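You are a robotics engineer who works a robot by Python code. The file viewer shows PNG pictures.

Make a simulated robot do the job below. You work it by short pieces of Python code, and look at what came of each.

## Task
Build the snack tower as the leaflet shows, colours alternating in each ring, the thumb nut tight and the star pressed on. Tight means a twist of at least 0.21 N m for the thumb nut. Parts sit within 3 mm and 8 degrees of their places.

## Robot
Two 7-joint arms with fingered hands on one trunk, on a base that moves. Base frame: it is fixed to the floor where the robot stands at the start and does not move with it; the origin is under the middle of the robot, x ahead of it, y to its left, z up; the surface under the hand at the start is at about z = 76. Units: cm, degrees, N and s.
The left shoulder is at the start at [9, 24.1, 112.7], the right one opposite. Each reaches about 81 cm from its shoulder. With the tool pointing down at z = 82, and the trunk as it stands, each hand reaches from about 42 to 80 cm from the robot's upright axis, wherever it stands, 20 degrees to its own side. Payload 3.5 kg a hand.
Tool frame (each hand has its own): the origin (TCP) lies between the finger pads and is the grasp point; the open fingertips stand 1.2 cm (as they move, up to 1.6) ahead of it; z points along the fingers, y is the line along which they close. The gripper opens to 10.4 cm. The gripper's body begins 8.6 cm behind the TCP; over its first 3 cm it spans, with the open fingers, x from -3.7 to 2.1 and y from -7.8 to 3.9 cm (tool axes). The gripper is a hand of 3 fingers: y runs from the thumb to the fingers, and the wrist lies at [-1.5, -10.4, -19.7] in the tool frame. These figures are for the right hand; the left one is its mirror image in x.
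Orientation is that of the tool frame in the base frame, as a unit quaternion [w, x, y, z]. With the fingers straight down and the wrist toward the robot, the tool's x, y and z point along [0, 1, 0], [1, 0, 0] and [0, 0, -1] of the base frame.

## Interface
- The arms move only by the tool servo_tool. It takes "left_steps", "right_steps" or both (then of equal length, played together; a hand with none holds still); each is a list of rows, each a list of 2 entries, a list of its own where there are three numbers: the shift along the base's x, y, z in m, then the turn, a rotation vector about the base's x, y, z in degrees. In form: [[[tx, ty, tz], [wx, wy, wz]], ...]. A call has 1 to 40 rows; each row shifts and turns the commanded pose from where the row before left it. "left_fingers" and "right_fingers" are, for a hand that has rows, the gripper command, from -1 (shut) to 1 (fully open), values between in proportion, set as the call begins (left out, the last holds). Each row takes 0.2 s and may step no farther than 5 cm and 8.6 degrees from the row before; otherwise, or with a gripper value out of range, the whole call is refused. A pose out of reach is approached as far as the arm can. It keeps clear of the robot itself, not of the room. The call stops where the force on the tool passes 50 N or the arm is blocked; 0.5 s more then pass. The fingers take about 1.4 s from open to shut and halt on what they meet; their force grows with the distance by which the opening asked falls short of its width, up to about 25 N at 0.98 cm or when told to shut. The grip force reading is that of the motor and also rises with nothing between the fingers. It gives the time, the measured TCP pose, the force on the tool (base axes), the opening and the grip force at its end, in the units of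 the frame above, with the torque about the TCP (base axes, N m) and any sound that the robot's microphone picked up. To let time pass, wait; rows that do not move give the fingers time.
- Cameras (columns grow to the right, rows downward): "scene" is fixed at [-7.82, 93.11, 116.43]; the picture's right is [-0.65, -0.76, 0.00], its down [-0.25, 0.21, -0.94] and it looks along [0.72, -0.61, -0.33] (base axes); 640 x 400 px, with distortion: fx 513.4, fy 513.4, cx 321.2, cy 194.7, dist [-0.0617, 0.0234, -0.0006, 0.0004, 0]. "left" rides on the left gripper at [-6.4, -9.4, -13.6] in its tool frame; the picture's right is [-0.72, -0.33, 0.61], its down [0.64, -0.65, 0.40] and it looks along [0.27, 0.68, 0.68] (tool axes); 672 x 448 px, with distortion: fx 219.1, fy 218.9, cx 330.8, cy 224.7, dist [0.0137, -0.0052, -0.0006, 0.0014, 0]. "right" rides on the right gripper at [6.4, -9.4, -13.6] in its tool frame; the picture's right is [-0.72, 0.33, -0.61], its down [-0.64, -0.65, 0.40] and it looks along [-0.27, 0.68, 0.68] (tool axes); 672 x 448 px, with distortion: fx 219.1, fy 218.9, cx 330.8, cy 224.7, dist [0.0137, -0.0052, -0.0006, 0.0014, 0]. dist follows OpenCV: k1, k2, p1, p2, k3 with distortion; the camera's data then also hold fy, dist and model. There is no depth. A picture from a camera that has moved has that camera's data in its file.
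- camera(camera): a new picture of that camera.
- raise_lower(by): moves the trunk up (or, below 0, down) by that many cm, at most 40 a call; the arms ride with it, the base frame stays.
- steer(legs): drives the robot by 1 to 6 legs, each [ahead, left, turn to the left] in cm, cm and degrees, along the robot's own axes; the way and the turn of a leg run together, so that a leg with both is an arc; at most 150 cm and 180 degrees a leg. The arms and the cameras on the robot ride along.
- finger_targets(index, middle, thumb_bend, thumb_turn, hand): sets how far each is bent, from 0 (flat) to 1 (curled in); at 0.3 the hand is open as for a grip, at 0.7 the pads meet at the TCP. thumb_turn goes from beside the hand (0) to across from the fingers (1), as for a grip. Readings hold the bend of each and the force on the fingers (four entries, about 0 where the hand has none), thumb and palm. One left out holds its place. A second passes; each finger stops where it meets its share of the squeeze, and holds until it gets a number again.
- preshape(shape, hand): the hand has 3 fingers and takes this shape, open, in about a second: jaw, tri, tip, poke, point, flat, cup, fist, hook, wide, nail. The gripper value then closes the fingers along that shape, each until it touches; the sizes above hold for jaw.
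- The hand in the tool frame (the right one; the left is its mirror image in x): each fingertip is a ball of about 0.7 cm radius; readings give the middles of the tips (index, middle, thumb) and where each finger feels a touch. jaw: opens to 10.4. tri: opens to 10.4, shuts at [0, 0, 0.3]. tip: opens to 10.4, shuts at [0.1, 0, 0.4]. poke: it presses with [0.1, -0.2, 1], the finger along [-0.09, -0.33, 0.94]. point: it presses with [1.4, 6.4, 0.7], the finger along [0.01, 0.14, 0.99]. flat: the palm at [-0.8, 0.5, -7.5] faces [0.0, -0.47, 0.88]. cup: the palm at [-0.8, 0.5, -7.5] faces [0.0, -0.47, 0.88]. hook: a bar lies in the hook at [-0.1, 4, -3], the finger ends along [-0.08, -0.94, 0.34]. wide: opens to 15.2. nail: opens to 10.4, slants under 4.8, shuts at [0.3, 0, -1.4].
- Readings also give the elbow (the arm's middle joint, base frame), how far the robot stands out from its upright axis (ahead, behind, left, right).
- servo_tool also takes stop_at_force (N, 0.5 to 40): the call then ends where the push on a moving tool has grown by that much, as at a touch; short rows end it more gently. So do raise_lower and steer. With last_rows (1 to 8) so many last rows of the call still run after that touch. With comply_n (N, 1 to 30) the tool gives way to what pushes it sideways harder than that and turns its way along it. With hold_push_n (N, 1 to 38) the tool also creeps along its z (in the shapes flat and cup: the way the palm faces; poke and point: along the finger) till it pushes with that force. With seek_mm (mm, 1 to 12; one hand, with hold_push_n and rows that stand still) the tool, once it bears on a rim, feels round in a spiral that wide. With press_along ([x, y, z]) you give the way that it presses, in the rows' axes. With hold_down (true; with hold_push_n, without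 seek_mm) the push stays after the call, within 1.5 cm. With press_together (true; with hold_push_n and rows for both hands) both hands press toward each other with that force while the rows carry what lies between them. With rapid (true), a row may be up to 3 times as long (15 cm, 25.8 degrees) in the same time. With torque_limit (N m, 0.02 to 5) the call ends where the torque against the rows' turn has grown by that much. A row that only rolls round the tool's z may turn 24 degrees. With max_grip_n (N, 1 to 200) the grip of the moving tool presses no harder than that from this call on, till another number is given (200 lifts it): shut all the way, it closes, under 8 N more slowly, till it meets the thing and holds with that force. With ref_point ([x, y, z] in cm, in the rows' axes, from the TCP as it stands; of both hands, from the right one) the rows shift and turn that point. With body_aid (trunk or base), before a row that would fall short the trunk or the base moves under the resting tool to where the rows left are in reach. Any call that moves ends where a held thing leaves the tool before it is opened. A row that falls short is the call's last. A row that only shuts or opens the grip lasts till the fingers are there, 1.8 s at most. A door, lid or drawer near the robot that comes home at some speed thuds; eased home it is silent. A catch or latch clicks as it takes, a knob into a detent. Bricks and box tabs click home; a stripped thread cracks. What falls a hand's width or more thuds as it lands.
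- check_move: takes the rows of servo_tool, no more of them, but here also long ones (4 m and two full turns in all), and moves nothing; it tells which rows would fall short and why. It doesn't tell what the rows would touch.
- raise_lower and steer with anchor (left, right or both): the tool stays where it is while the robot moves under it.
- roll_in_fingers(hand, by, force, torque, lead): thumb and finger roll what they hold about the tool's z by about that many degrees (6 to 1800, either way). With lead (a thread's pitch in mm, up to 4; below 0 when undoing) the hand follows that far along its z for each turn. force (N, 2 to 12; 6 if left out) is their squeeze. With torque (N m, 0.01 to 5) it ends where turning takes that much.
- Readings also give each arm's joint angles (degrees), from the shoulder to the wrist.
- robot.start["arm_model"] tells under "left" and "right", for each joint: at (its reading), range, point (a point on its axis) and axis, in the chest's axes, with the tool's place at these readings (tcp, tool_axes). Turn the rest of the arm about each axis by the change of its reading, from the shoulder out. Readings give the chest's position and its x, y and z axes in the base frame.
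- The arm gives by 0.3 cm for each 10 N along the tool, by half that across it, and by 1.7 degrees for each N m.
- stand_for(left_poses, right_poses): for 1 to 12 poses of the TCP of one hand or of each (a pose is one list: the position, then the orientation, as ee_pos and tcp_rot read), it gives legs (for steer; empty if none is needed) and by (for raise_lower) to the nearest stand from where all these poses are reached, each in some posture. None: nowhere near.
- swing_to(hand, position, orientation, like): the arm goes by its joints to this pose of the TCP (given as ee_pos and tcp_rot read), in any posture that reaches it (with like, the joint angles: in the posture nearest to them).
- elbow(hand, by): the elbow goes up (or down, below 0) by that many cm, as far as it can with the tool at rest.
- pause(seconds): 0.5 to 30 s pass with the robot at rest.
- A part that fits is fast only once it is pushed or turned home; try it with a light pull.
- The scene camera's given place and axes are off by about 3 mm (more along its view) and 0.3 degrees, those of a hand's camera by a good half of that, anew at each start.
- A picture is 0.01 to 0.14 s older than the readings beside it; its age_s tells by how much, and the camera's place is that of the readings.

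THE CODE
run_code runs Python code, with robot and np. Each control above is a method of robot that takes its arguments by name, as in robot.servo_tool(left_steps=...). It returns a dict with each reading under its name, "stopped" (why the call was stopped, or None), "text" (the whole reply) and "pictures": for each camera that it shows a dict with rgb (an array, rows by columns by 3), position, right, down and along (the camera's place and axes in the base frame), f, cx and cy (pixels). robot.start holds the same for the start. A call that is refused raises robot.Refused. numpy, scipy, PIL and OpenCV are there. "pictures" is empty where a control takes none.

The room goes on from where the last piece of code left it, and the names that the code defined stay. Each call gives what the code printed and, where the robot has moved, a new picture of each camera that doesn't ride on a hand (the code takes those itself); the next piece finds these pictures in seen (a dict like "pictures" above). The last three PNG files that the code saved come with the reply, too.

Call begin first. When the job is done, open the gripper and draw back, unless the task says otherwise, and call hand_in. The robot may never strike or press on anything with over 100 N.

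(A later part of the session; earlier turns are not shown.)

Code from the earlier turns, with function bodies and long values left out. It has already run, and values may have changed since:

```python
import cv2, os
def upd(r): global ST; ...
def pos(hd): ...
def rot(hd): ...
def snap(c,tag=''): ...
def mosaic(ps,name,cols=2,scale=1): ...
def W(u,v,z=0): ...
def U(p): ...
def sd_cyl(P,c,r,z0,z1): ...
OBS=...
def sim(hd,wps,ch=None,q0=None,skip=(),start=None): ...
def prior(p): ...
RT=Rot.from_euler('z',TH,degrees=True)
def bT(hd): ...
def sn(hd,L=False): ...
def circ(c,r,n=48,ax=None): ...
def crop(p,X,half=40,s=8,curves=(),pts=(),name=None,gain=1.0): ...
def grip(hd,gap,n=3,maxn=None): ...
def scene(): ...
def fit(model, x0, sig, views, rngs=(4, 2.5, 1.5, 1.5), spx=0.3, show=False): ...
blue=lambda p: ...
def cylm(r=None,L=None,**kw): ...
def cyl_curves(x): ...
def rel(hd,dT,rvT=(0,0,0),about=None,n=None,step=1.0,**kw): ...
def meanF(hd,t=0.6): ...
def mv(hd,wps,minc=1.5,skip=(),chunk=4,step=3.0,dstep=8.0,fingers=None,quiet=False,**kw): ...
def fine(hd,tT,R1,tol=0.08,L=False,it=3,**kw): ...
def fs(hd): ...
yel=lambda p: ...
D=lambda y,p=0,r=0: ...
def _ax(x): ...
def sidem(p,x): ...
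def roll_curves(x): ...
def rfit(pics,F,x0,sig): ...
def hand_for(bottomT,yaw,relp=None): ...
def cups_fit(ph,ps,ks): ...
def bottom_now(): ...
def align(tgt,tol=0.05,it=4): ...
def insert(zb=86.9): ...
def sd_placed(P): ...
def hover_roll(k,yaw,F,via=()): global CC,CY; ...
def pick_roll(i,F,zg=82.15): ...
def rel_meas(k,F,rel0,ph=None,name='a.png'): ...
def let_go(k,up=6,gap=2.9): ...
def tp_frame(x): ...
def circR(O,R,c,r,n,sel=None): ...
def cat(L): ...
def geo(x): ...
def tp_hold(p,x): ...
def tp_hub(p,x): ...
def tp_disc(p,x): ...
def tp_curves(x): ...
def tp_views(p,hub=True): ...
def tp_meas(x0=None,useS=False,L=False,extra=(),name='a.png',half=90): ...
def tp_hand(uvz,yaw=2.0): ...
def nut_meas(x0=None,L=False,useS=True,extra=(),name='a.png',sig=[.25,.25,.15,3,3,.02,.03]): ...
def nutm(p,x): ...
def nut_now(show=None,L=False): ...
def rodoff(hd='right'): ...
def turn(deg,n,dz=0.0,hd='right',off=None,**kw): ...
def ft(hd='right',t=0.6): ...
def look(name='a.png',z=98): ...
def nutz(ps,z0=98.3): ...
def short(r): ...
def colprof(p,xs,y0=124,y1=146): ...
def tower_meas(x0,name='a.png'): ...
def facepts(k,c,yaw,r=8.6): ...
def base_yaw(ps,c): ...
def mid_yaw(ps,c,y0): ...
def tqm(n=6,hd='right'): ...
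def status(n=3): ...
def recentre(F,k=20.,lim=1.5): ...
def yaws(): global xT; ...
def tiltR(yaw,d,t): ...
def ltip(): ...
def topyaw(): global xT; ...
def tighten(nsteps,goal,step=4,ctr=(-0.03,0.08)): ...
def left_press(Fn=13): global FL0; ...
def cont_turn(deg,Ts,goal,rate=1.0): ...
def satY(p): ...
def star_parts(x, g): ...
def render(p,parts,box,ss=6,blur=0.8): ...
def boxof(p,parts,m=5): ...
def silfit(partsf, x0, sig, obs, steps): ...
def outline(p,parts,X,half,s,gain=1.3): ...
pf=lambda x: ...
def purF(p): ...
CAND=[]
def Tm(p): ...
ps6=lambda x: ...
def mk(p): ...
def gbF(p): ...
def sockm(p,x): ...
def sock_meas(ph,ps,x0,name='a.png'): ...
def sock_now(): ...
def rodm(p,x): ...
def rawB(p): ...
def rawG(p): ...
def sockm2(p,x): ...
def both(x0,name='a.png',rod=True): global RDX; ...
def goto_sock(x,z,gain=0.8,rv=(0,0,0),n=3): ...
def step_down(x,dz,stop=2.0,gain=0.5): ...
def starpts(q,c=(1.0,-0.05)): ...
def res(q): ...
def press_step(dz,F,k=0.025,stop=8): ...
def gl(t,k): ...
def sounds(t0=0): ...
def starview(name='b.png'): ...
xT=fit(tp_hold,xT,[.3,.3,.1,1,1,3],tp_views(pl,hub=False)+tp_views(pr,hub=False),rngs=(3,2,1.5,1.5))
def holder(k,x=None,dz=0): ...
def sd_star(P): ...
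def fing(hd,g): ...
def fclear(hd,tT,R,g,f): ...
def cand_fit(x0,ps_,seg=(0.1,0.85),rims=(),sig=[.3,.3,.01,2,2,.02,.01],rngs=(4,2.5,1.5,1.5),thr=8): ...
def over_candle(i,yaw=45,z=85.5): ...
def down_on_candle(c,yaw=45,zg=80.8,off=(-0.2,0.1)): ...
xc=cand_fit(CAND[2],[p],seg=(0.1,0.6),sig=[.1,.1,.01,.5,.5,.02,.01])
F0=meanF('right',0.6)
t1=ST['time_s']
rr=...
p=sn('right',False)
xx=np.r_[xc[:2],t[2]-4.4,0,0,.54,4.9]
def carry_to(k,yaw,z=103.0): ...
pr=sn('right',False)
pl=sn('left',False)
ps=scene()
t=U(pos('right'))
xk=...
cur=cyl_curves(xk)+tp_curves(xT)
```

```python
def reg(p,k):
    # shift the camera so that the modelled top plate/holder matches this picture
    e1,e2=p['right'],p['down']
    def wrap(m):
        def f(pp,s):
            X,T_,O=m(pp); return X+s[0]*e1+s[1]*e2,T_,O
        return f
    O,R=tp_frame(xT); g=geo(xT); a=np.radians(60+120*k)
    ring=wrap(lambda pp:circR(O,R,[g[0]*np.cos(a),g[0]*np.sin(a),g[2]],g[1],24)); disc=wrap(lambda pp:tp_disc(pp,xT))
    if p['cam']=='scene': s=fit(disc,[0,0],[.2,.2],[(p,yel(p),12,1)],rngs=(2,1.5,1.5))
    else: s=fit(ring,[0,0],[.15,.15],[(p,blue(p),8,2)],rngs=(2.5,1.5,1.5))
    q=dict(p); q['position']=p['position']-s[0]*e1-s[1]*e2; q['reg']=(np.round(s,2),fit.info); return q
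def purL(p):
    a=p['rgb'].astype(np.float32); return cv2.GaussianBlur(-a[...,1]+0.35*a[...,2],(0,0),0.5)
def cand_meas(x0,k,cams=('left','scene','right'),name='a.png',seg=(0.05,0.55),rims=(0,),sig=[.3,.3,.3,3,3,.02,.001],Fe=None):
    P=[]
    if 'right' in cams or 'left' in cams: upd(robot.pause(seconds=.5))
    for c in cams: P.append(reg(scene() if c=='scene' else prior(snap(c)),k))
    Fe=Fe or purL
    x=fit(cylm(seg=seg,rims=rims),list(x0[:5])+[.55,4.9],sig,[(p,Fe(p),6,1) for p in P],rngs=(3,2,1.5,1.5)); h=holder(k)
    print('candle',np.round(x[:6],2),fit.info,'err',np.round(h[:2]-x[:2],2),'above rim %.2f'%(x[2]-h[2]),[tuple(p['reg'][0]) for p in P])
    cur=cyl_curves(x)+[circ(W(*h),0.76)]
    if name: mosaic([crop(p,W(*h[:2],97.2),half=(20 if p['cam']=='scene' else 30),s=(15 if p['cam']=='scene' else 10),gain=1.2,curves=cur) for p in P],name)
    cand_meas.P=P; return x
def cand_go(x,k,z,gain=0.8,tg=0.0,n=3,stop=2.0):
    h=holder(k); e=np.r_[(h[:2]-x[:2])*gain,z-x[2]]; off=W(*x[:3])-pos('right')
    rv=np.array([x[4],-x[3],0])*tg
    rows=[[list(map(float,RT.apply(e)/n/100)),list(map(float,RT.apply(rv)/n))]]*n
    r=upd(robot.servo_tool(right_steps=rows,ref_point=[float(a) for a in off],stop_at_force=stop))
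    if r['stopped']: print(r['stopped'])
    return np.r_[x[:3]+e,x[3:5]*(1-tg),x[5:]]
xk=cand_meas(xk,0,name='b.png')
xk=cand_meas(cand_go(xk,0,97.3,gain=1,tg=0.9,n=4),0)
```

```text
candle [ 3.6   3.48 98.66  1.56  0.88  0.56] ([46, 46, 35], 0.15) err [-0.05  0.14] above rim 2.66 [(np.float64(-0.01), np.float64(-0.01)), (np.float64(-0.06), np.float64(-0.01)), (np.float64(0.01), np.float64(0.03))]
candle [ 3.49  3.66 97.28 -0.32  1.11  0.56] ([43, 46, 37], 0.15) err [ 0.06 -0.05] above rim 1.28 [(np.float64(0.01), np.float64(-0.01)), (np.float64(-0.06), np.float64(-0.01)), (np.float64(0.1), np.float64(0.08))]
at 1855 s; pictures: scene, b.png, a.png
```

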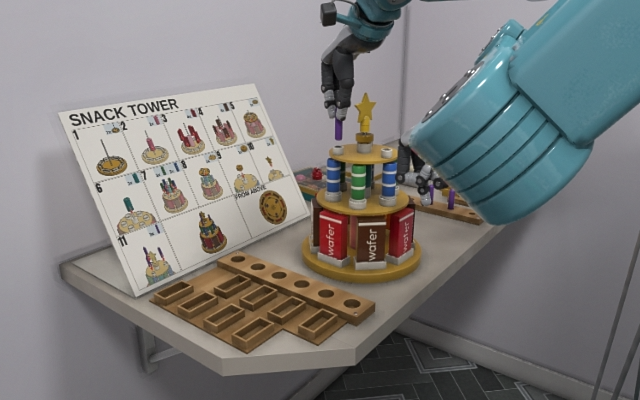

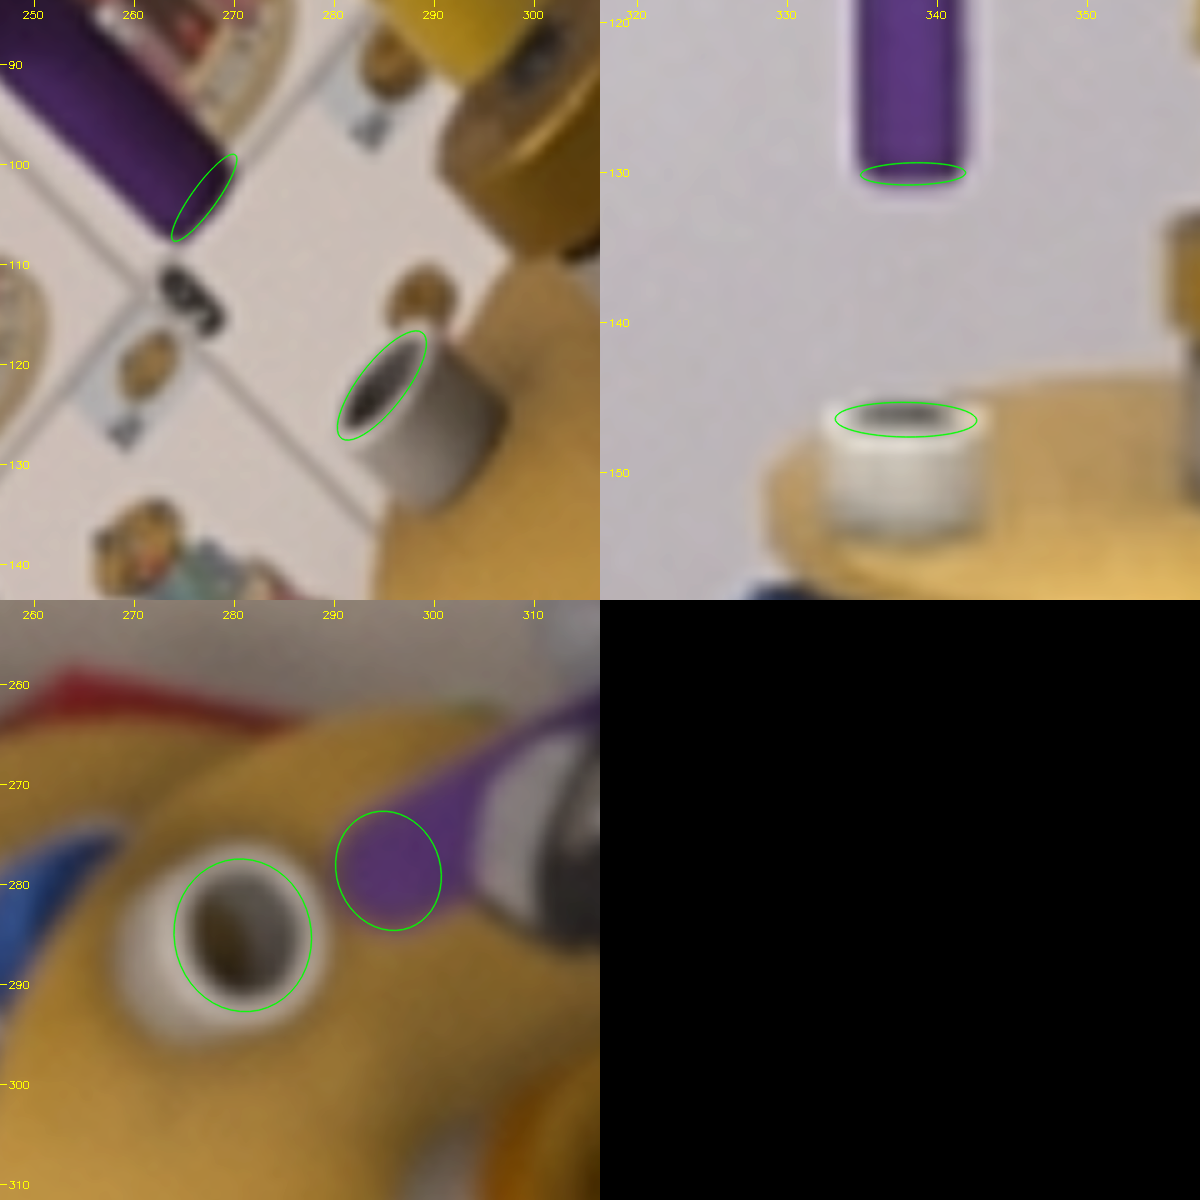

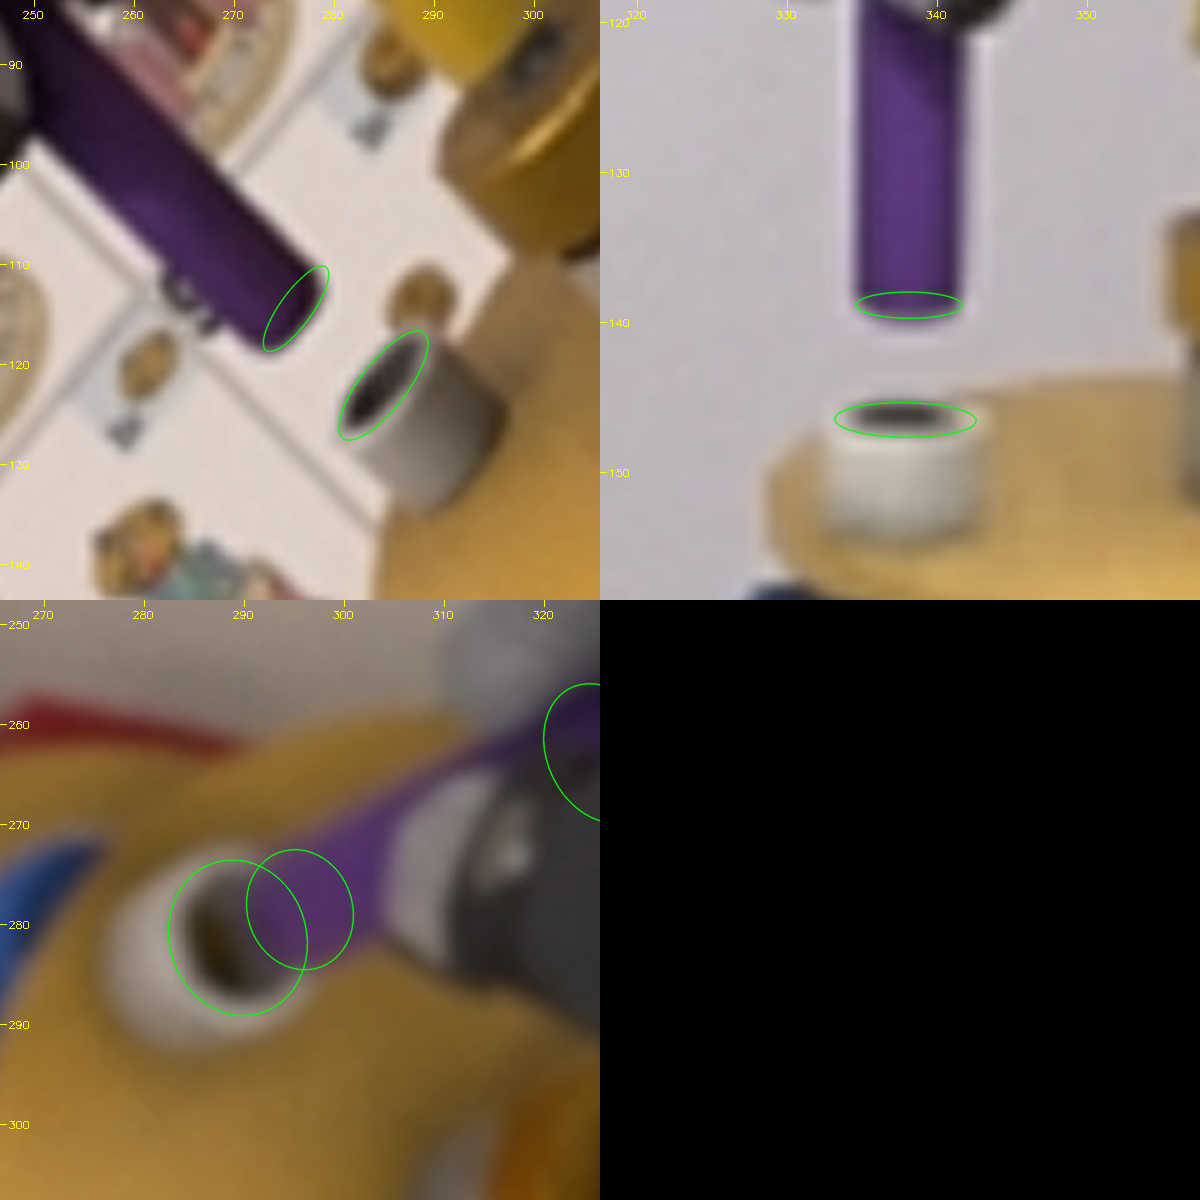

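```python
xk=cand_meas(cand_go(xk,0,96.7,gain=.6),0,name=None,seg=(0.12,0.55))
xk=cand_meas(cand_go(xk,0,96.35,gain=.6),0,seg=(0.15,0.55))
```

```text
candle [ 3.45  3.68 96.7   1.67 -1.08  0.57] ([44, 46, 24], 0.08) err [ 0.1  -0.06] above rim 0.69 [(np.float64(0.01), np.float64(-0.0)), (np.float64(-0.06), np.float64(-0.0)), (np.float64(-0.05), np.float64(-0.04))]
candle [ 3.52  3.56 96.49  2.1  -0.68  0.56] ([40, 39, 21], 0.09) err [0.03 0.06] above rim 0.48 [(np.float64(0.01), np.float64(0.01)), (np.float64(-0.07), np.float64(-0.01)), (np.float64(-0.03), np.float64(0.01))]
at 1858 s; pictures: scene, a.png
```

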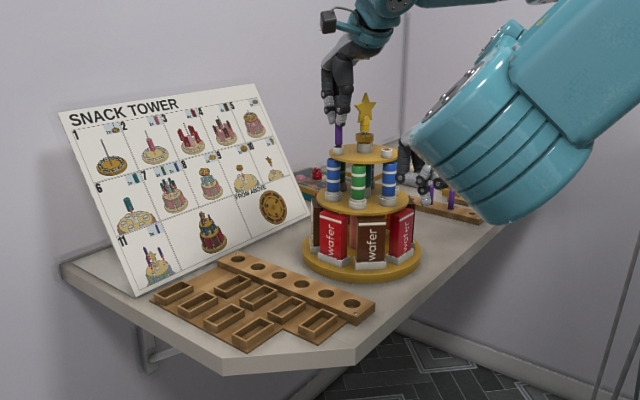

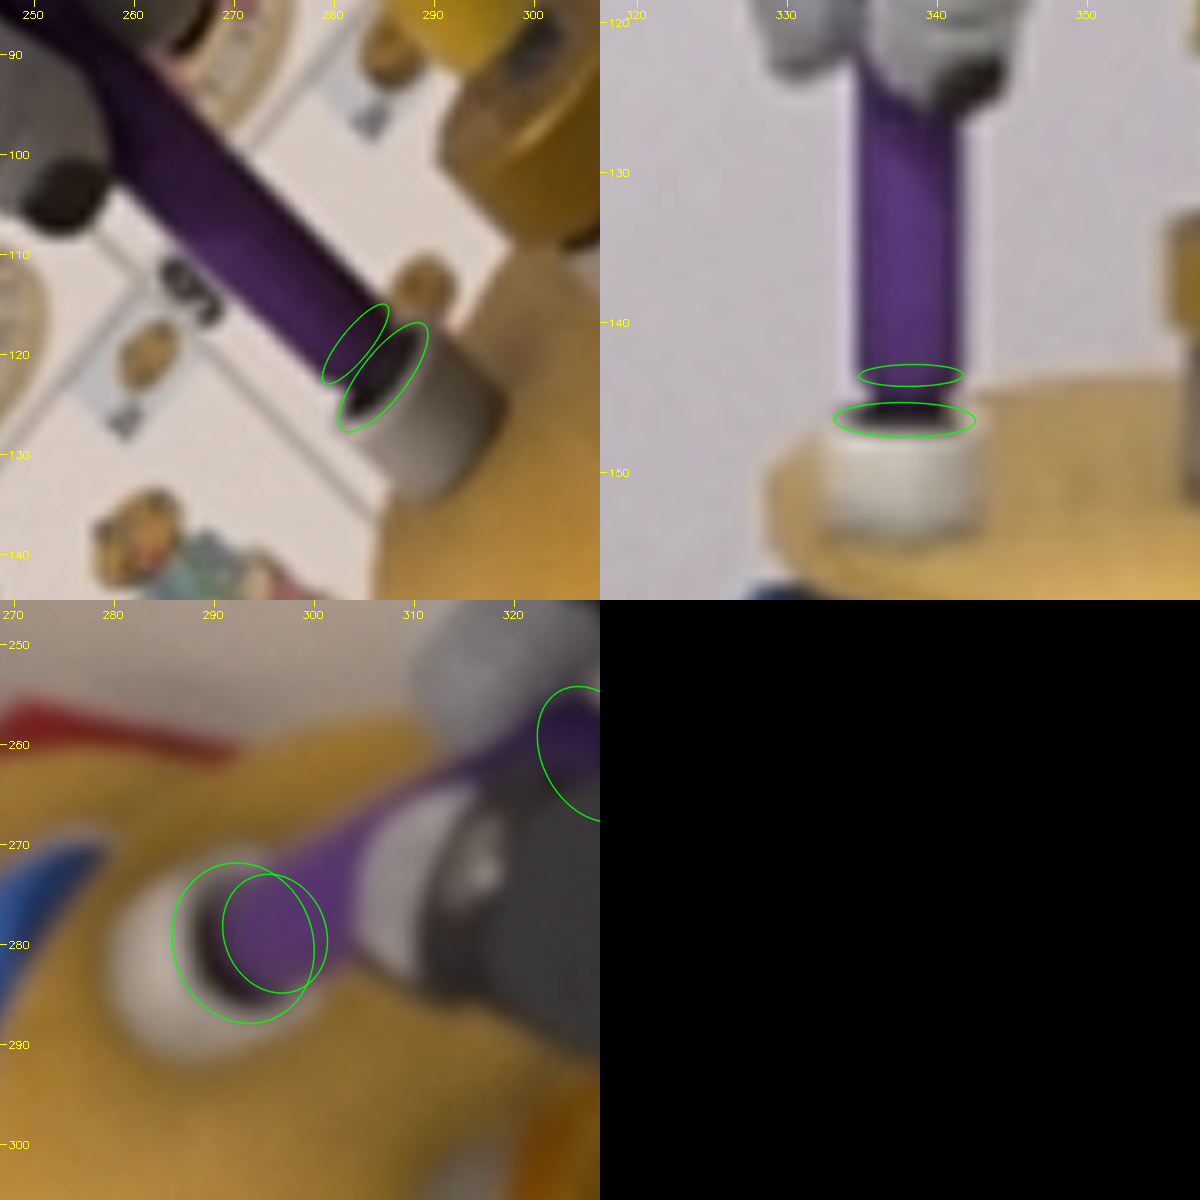

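```python
LB=4.31
def cand_step(x,k,dz,gain=.5,stop=1.8,name='a.png',cams=('left','scene')):
    h=holder(k); e=np.r_[(h[:2]-x[:2])*gain,-dz]
    r=upd(robot.servo_tool(right_steps=[[list(map(float,RT.apply(e)/2/100)),[0,0,0]]]*2,stop_at_force=stop))
    F=meanF('right',0.5)-F0; zb=U(pos('right'))[2]-LB
    z0=max(zb,96.2)
    x=cand_meas(np.r_[x[:2],z0,x[3:5]],k,cams=cams,name=name,rims=(),seg=(0.06,0.08+(zb+2.9-z0)/4.9),sig=[.3,.3,.001,3,3,.02,.001])
    print('     ',bool(r['stopped']),'F',np.round(F,1),'bottom %.2f'%zb,ST['right_finger forces'][:5],sounds(t1))
    return x,F,zb
F0=meanF('right',1.0); print(U(pos('right'))[2]-LB)
for i in range(6):
    xk,F,zb=cand_step(xk,0,0.12)
    if np.linalg.norm(F)>1.3 or zb<95.6: break
```

```text
96.44999999999999
candle [ 3.56  3.56 96.38  1.82 -0.98  0.56] ([27, 26], 0.08) err [-0.01  0.06] above rim 0.37 [(np.float64(0.01), np.float64(0.02)), (np.float64(-0.05), np.float64(-0.0))]
      False F [-0.4 -0.2  0.1] bottom 96.38 [6.5, 3.0, 0.0, 0.0, 6.6] []
candle [ 3.56  3.57 96.21  1.49 -0.87  0.56] ([27, 26], 0.06) err [-0.01  0.05] above rim 0.20 [(np.float64(0.02), np.float64(0.02)), (np.float64(-0.05), np.float64(-0.0))]
      False F [-0.1 -0.  -0.1] bottom 96.21 [6.7, 3.0, 0.1, 0.0, 6.6] []
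candle [ 3.54  3.6  96.2   1.77 -1.24  0.55] ([27, 26], 0.07) err [0.01 0.01] above rim 0.19 [(np.float64(0.01), np.float64(0.03)), (np.float64(-0.06), np.float64(-0.0))]
      False F [-0.3 -0.1  0.3] bottom 95.96 [6.7, 3.0, 0.0, 0.0, 6.7] []
candle [ 3.49  3.61 96.2   1.37 -2.7   0.56] ([26, 26], 0.13) err [0.06 0.01] above rim 0.19 [(np.float64(0.01), np.float64(0.03)), (np.float64(-0.06), np.float64(-0.01))]
      False F [-0.2 -0.2  0.1] bottom 95.80 [5.2, 2.8, 0.1, 0.1, 5.7] []
candle [ 3.55  3.59 96.2   1.61 -1.51  0.55] ([27, 26], 0.07) err [-0.    0.02] above rim 0.19 [(np.float64(0.03), np.float64(-0.0)), (np.float64(-0.06), np.float64(-0.0))]
      False F [-0.4  0.3  0.2] bottom 95.70 [6.6, 3.2, 0.0, 0.0, 6.3] []
candle [ 3.54  3.58 96.2   1.59 -1.43  0.55] ([27, 26], 0.07) err [0.02 0.04] above rim 0.19 [(np.float64(0.03), np.float64(0.01)), (np.float64(-0.08), np.float64(-0.01))]
      False F [-0.5 -0.3  0.1] bottom 95.71 [6.6, 3.2, 0.0, 0.0, 6.4] []
at 1870 s; pictures: scene, a.png
```

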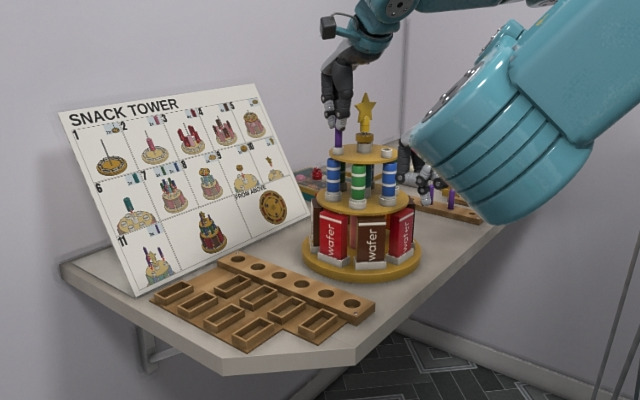

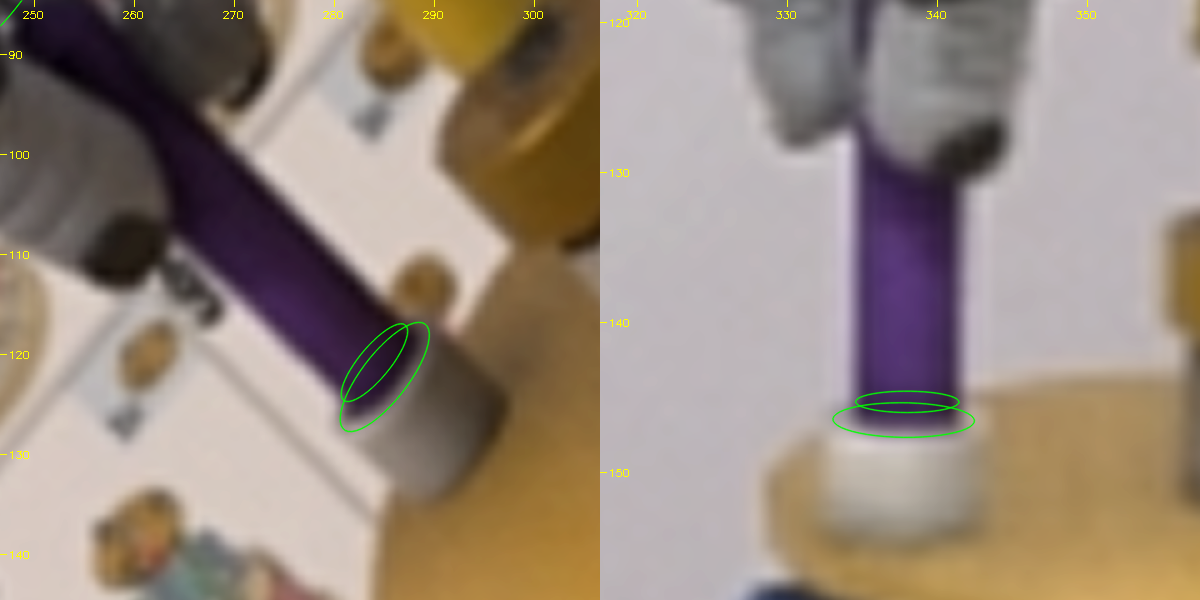

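```python
for i in range(10):
    xk,F,zb=cand_step(xk,0,0.15,gain=.3,stop=2.2)
    if F[2]>1.6 or np.hypot(*F[:2])>2 or zb<94.5 or sounds(t1): break
```

```text
candle [ 3.51  3.61 96.2   2.38 -2.43  0.56] ([27, 26], 0.08) err [0.04 0.  ] above rim 0.19 [(np.float64(0.0), np.float64(0.03)), (np.float64(-0.06), np.float64(-0.01))]
      False F [-0.2 -0.1  0.1] bottom 95.71 [6.6, 3.4, 0.0, 0.0, 6.3] []
candle [ 3.51  3.6  96.2   2.78 -2.24  0.56] ([26, 25], 0.08) err [0.04 0.01] above rim 0.19 [(np.float64(0.01), np.float64(0.02)), (np.float64(-0.06), np.float64(-0.0))]
      False F [-0.5 -0.4  0.2] bottom 95.53 [6.6, 3.4, 0.0, 0.0, 6.3] []
candle [ 3.6   3.53 96.2   1.98 -1.33  0.56] ([26, 25], 0.05) err [-0.05  0.08] above rim 0.19 [(np.float64(-0.01), np.float64(0.07)), (np.float64(-0.06), np.float64(-0.0))]
      False F [-0.2 -0.2  0.4] bottom 95.31 [6.1, 3.9, 0.0, 0.0, 6.5] []
candle [ 3.57  3.59 96.2   2.32 -2.14  0.56] ([26, 25], 0.07) err [-0.02  0.02] above rim 0.19 [(np.float64(0.01), np.float64(0.04)), (np.float64(-0.07), np.float64(-0.0))]
      False F [-0.6 -0.   0.5] bottom 95.17 [6.7, 3.6, 0.0, 0.1, 6.7] []
candle [ 3.57  3.6  96.2   1.95 -1.5   0.56] ([26, 25], 0.06) err [-0.02  0.02] above rim 0.19 [(np.float64(0.03), np.float64(0.01)), (np.float64(-0.06), np.float64(-0.0))]
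      False F [-0.6  0.2  0.7] bottom 94.96 [6.7, 3.6, 0.0, 0.0, 6.7] []
candle [ 3.61  3.57 96.2   2.29 -0.52  0.56] ([25, 25], 0.09) err [-0.06  0.05] above rim 0.19 [(np.float64(-0.01), np.float64(0.07)), (np.float64(-0.05), np.float64(-0.0))]
      False F [-0.3 -0.2  2.1] bottom 94.95 [6.6, 3.7, 0.0, 0.1, 6.9] []
at 1881 s; pictures: scene, a.png
```

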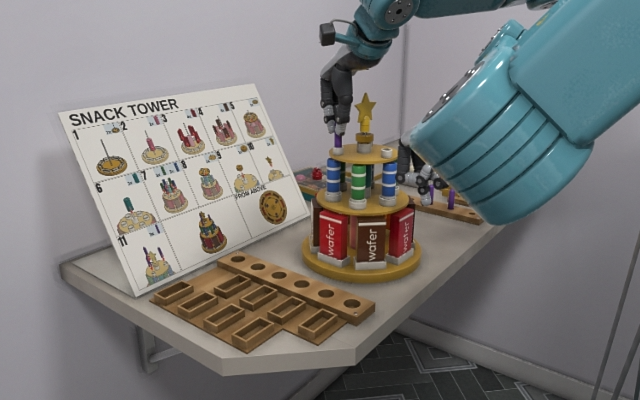

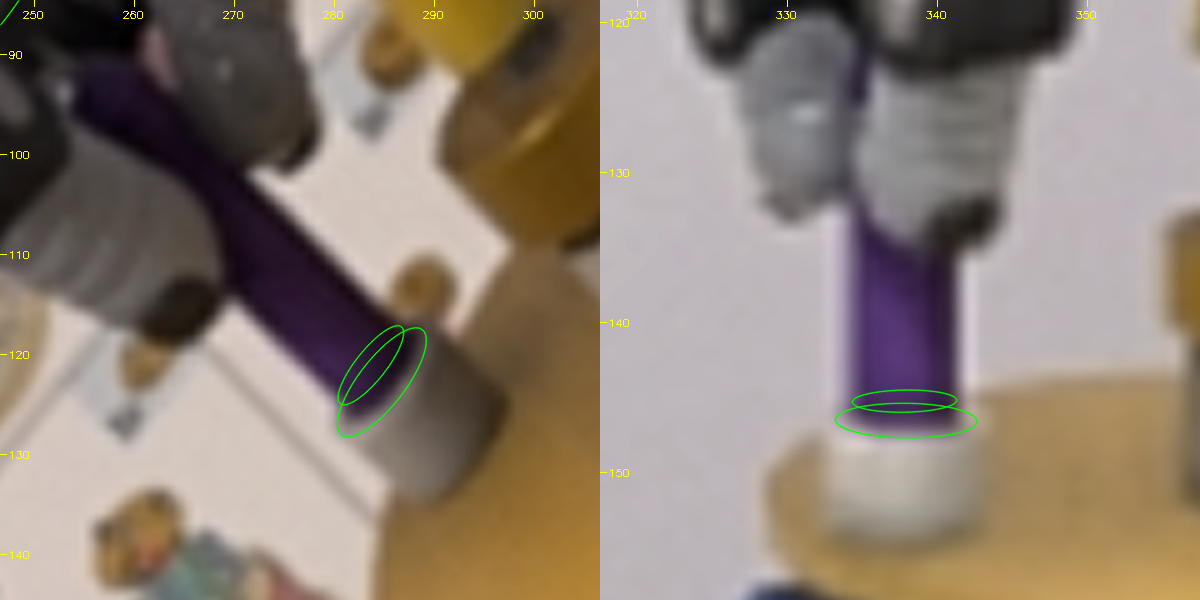

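```python
for i in range(4):
    xk,F,zb=cand_step(xk,0,0.1,gain=.2,stop=3.0)
    if F[2]>4.2 or np.hypot(*F[:2])>2 or zb<94.5 or sounds(t1): break
print(ST['right_touch'])
```

```text
candle [ 3.61  3.57 96.2   2.32 -0.34  0.56] ([26, 25], 0.08) err [-0.06  0.05] above rim 0.19 [(np.float64(-0.01), np.float64(0.07)), (np.float64(-0.06), np.float64(-0.01))]
      False F [-0.5  0.3  4.4] bottom 94.92 [6.7, 3.9, 0.0, 0.0, 7.3] []
[[0.15, 0.54, 0.36], [-0.67, 0.51, 0.38], [-0.08, -0.45, 0.32]]
at 1882 s; pictures: scene, a.png
```

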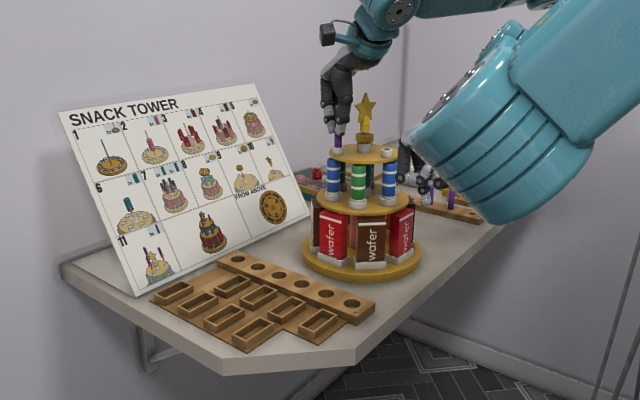

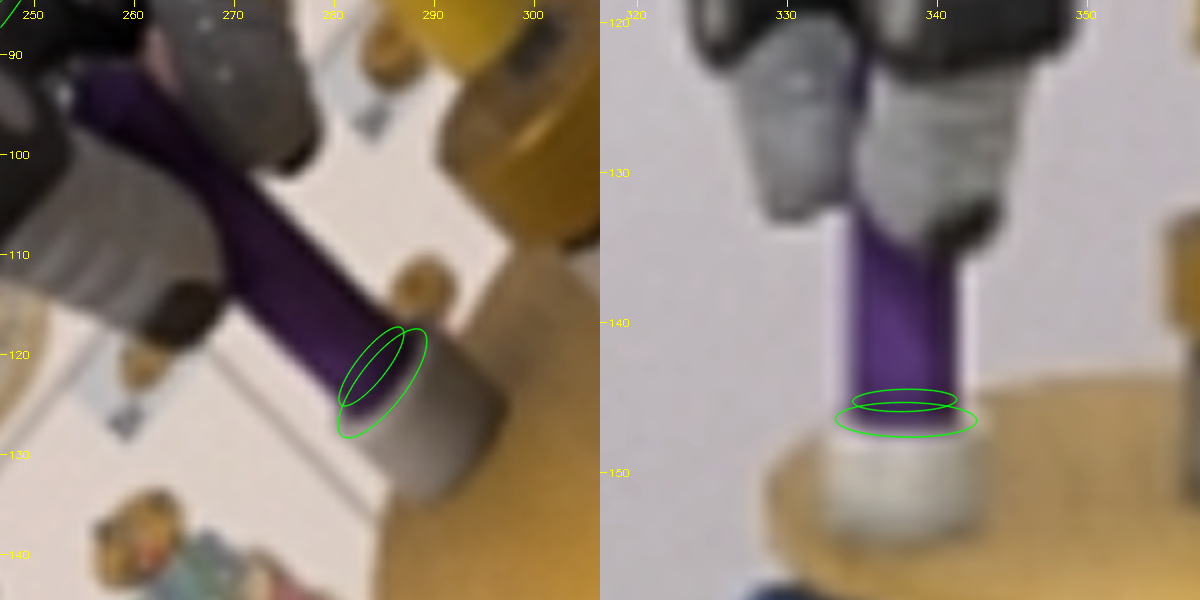

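```python
for i in range(3):
    xk,F,zb=cand_step(xk,0,0.1,gain=.2,stop=3.0,name=None)
    if F[2]>6.5 or np.hypot(*F[:2])>2 or zb<94.5 or sounds(t1): break
r=rel('right',[0,0,0.2],n=2); print(np.round(meanF('right',.5)-F0,1))
def cand_let_go(gap=2.2):
    t=U(pos('right')); print('clr',[fclear('right',t+[0,0,d],rot('right'),gap,sd_star) for d in (0,1,2,3,4,5,6)])
    grip('right',gap,n=5); fs('right')
    if max(ST['right_finger forces'])>0.6: print('still touching'); return False
    rr=rel('right',[0,0,3.5],step=.5,stop_at_force=2)
    if rr['stopped']: print(rr['stopped']); return False
    rr=rel('right',[0,0,6],step=1.0,stop_at_force=2.5); print(rr['stopped'],sounds(t1)); return True
cand_let_go()
def cand_final(k,cams=('left','scene','right')):
    return cand_meas(np.r_[holder(k)[:2],96.2,0,0],k,cams=cams,name=None,rims=(),seg=(0.06,0.68),sig=[.2,.2,.001,4,4,.02,.001])
xf=cand_final(0)
mosaic([crop(p,W(*holder(0)[:2],98.2),half=(25 if p['cam']=='scene' else 50),s=(12 if p['cam']=='scene' else 6),gain=1.2,curves=cyl_curves(np.r_[xf[:6],3.6])) for p in cand_meas.P],'a.png')
```

```text
candle [ 3.6   3.57 96.2   2.42 -0.16  0.56] ([26, 25], 0.11) err [-0.05  0.04] above rim 0.19 [(np.float64(-0.02), np.float64(0.06)), (np.float64(-0.07), np.float64(-0.01))]
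      False F [-0.7  0.   5.7] bottom 94.84 [6.8, 4.1, 0.0, 0.0, 7.4] []
candle [ 3.61  3.57 96.2   1.87  0.96  0.56] ([26, 25], 0.09) err [-0.06  0.05] above rim 0.19 [(np.float64(0.03), np.float64(0.08)), (np.float64(-0.08), np.float64(-0.01))]
      False F [-0.5 -0.4  8.2] bottom 94.81 [6.9, 4.4, 0.0, 0.0, 7.7] []
[-0.7  0.1  4.8]
clr [1.91, 1.91, 1.75, 1.61, 1.5, 1.74, 2.28]
  fingers 1.95 [0.0, 0.0, 0.0, 0.1, 0.1, 0.0] [[0.61, 1.88, 0.53], [-1.04, 1.76, 0.38], [0.05, -1.95, 0.32]] [0.61, 0.61, 0.63, 1.0]
None []
candle [ 3.56  3.66 96.2   0.25  0.15  0.57] ([25, 28, 28], 0.09) err [-0.   -0.04] above rim 0.19 [(np.float64(-0.01), np.float64(0.04)), (np.float64(-0.06), np.float64(-0.01)), (np.float64(-0.06), np.float64(0.06))]
at 1895 s; pictures: scene, a.png
```

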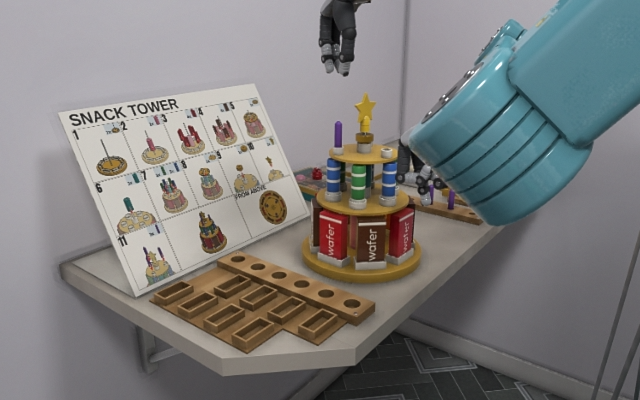

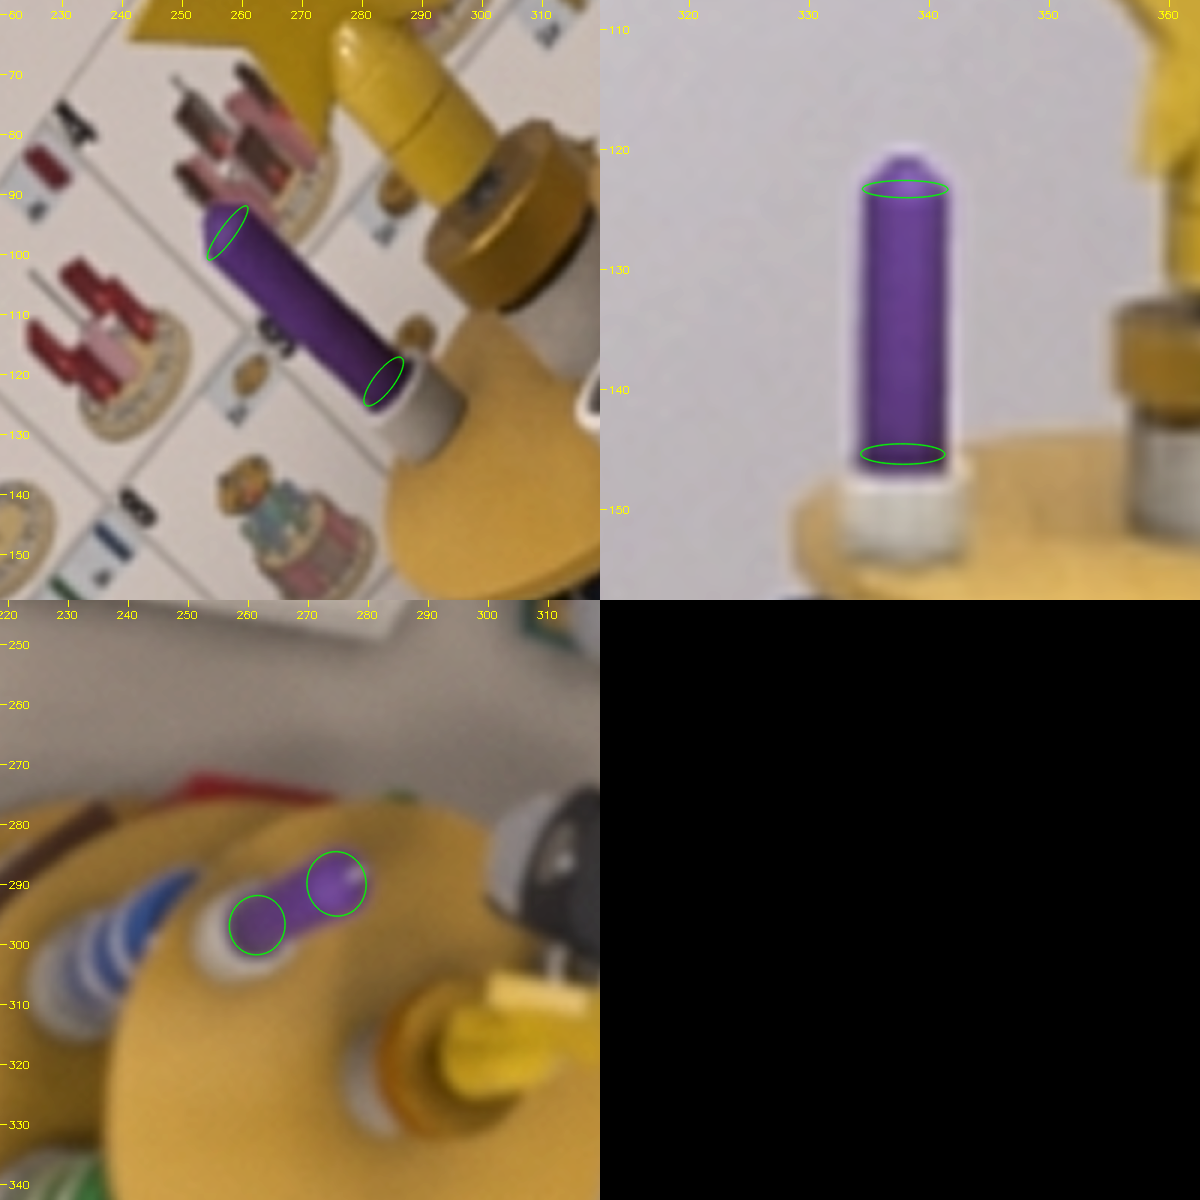

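```python
OBS['c0']=lambda P:sd_cyl(np.asarray(P),holder(0)[:2],.6,95,100.9)
rel('right',[0,0,2],step=1)
print(over_candle(1))
pr=sn('right',True); ps=scene(); pl=sn('left',False)
xc=fit(cylm(seg=(0.1,0.85),rims=()),CAND[1],[.3,.3,.01,2,2,.02,.01],[(p,purF(p),8,1) for p in (pr,ps,pl)]); print(np.round(xc,2),fit.info)
c=xc[:2]+xc[3:5]/57.3*2.9; print(c)
if np.linalg.norm(c-CAND[1][:2])<0.25:
    p=down_on_candle((c+CAND[1][:2])/2)
    pl=sn('left',False)
    mosaic([crop(q,W(*xc[:2],80),half=60,s=5,gain=1.3,curves=cyl_curves(xc)) for q in (p,pl)],'a.png')
```

```text
((6.1, 'low', 'f1'), np.float64(0.01), array([ 58.,  53., -86.,  74., 102., -29., -40.]))
right T [ -3.11 -28.24  85.79] yaw 44.7 z [-0. -0. -1.] F [0.5, 0.2, 0.0] gap 2.42 gf 0.0 J [ 58.  53. -85.  73. 101. -30. -40.] elb [-33. -44. 119.] stop: None
   worst (6.3, 'low', 'f1')
True
loc n 81 med 0.43 corr [-0.    0.04  0.08 -0.04 -0.04 -0.  ]
[ -3.44 -28.14  77.49  -0.07   0.3    0.56   3.89] ([28, 28, 28], 0.14)
[ -3.44 -28.13]
loc n 63 med 0.45 corr [ 0.02  0.03  0.03 -0.03  0.01  0.02]
at [ -3.63 -28.11  80.88] tgt [ -3.65 -28.07  80.8 ] cand in tool [-0.15  0.11  0.43]
  fingers 2.42 [0.0, 0.0, 0.1, 0.0, 0.0, 0.0] [[0.58, 2.14, 0.48], [-1.19, 2.04, 0.43], [0.01, -2.27, 0.24]] [0.59, 0.59, 0.61, 1.0]
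at 1912 s; pictures: scene, a.png
```

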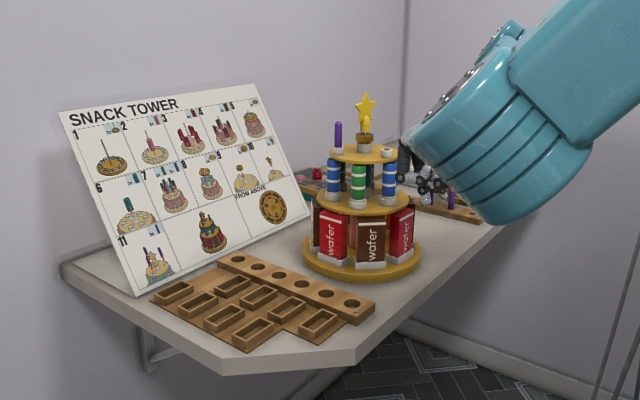

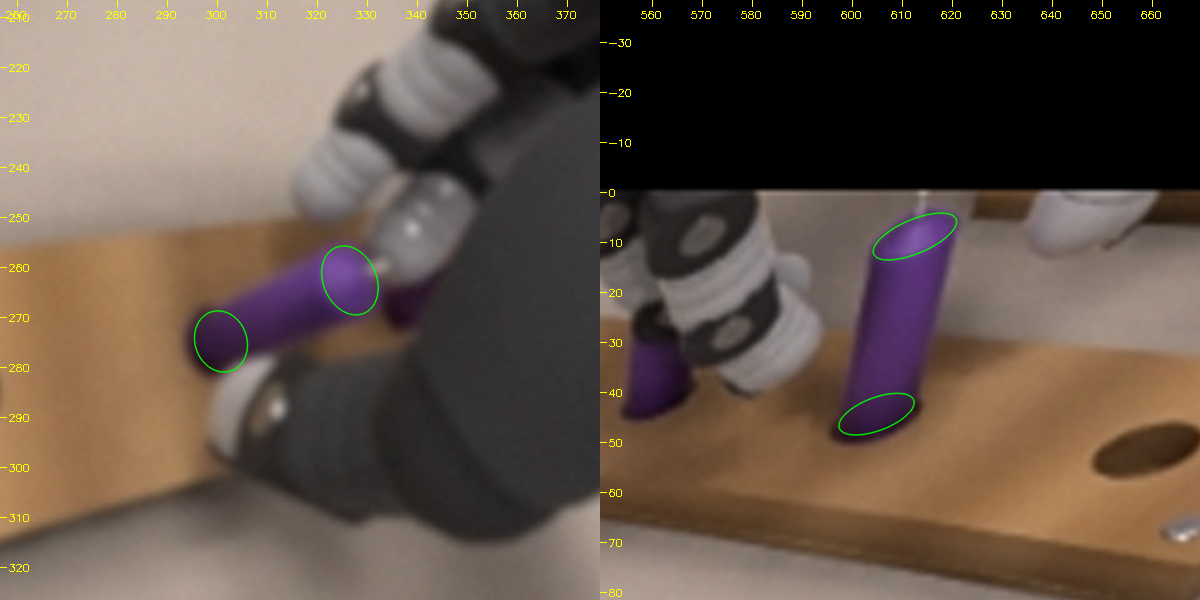

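```python
def take():
    global F0
    F0=meanF('right',0.6)
    grip('right',None,n=10,maxn=6); dF=meanF('right',0.6)-F0; fs('right'); print('dF',np.round(dF,1),ST['right_touch'])
    ff=ST['right_finger forces']
    if np.linalg.norm(dF)>2.5 or ff[4]<3 or min(ff[:2])<0.4: return False
    rr=rel('right',[0,0,2.0],step=.25,stop_at_force=4)
    if rr['stopped']: print(rr['stopped']); return False
    rel('right',[0,0,2.5],step=.6); fs('right'); print(ST['right_touch'],sounds(t1))
    ff=ST['right_finger forces']; return ff[4]>3
ok=take(); print(ok)
p=sn('right',False); t=U(pos('right'))
mosaic([crop(p,W(*xc[:2],t[2]-2),half=50,s=6,gain=1.3)],'b.png')
if ok and ST['right_fingertips'][2][1]<-0.8:
    print(carry_to(2,25),sounds(t1)); t=U(pos('right'))
    xk=cand_meas([t[0],t[1],t[2]-4.4,0,0],2,cams=('left','right'))
    ps=scene(); mosaic([crop(ps,W(*xk[:3]),half=30,s=10,curves=cyl_curves(xk))],'c.png')
```

```text
fingers 0.11 [5.1, 2.0, 0.0, 0.1, 6.2, 0.0] [[0.64, 0.68, 0.45], [-1.01, 0.82, 0.4], [-0.14, -1.17, 0.3]] [0.68, 0.7, 0.69, 1.0]
dF [-0.1  0.4  0.6] [[0.15, 0.45, 0.46], [-0.68, 0.5, 0.41], [-0.27, -0.56, 0.34]]
  fingers 0.12 [5.7, 2.6, 0.0, 0.0, 6.9, 0.0] [[0.56, 0.61, 0.55], [-1.01, 0.82, 0.4], [-0.14, -1.17, 0.3]] [0.69, 0.7, 0.68, 1.0]
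[[0.18, 0.38, 0.48], [-0.68, 0.47, 0.39], [-0.14, -0.63, 0.29]] []
True
clr [2.8, 1.53, 1.31, 1.34, 1.42, 1.58, 1.63]
((5.6, 'star', 'f1'), np.float64(0.0), array([ 87.,  27., -88.,  88.,  60., -60.,  43.]))
right T [  2.78  -3.82 107.1 ] yaw 24.9 z [-0.  0. -1.] F [0.1, 0.9, 0.1] gap 0.1 gf 6.0 J [ 86.  27. -87.  88.  59. -61.  43.] elb [-22. -33. 128.] stop: None
   worst (5.7, 'star', 'f1')
  fingers 0.1 [4.2, 4.6, 0.0, 0.0, 4.8, 0.1] [[0.68, 0.45, 0.44], [-1.15, 0.89, 0.36], [0.02, -1.0, 0.29]] [0.7, 0.69, 0.69, 1.0]
right T [  2.68  -4.29 102.65] yaw 24.9 z [-0.  0. -1.] F [0.6, 0.2, -0.4] gap 0.01 gf 4.5 J [ 82.  27. -89.  87.  55. -56.  44.] elb [-22. -33. 126.] stop: None
True []
candle [ 3.02 -4.51 98.29 -4.91 -0.99  0.56] ([46, 38], 0.14) err [-0.18  0.35] above rim 2.27 [(np.float64(-0.03), np.float64(0.05)), (np.float64(-0.03), np.float64(-0.02))]
at 1933 s; pictures: scene, b.png, a.png, c.png
```

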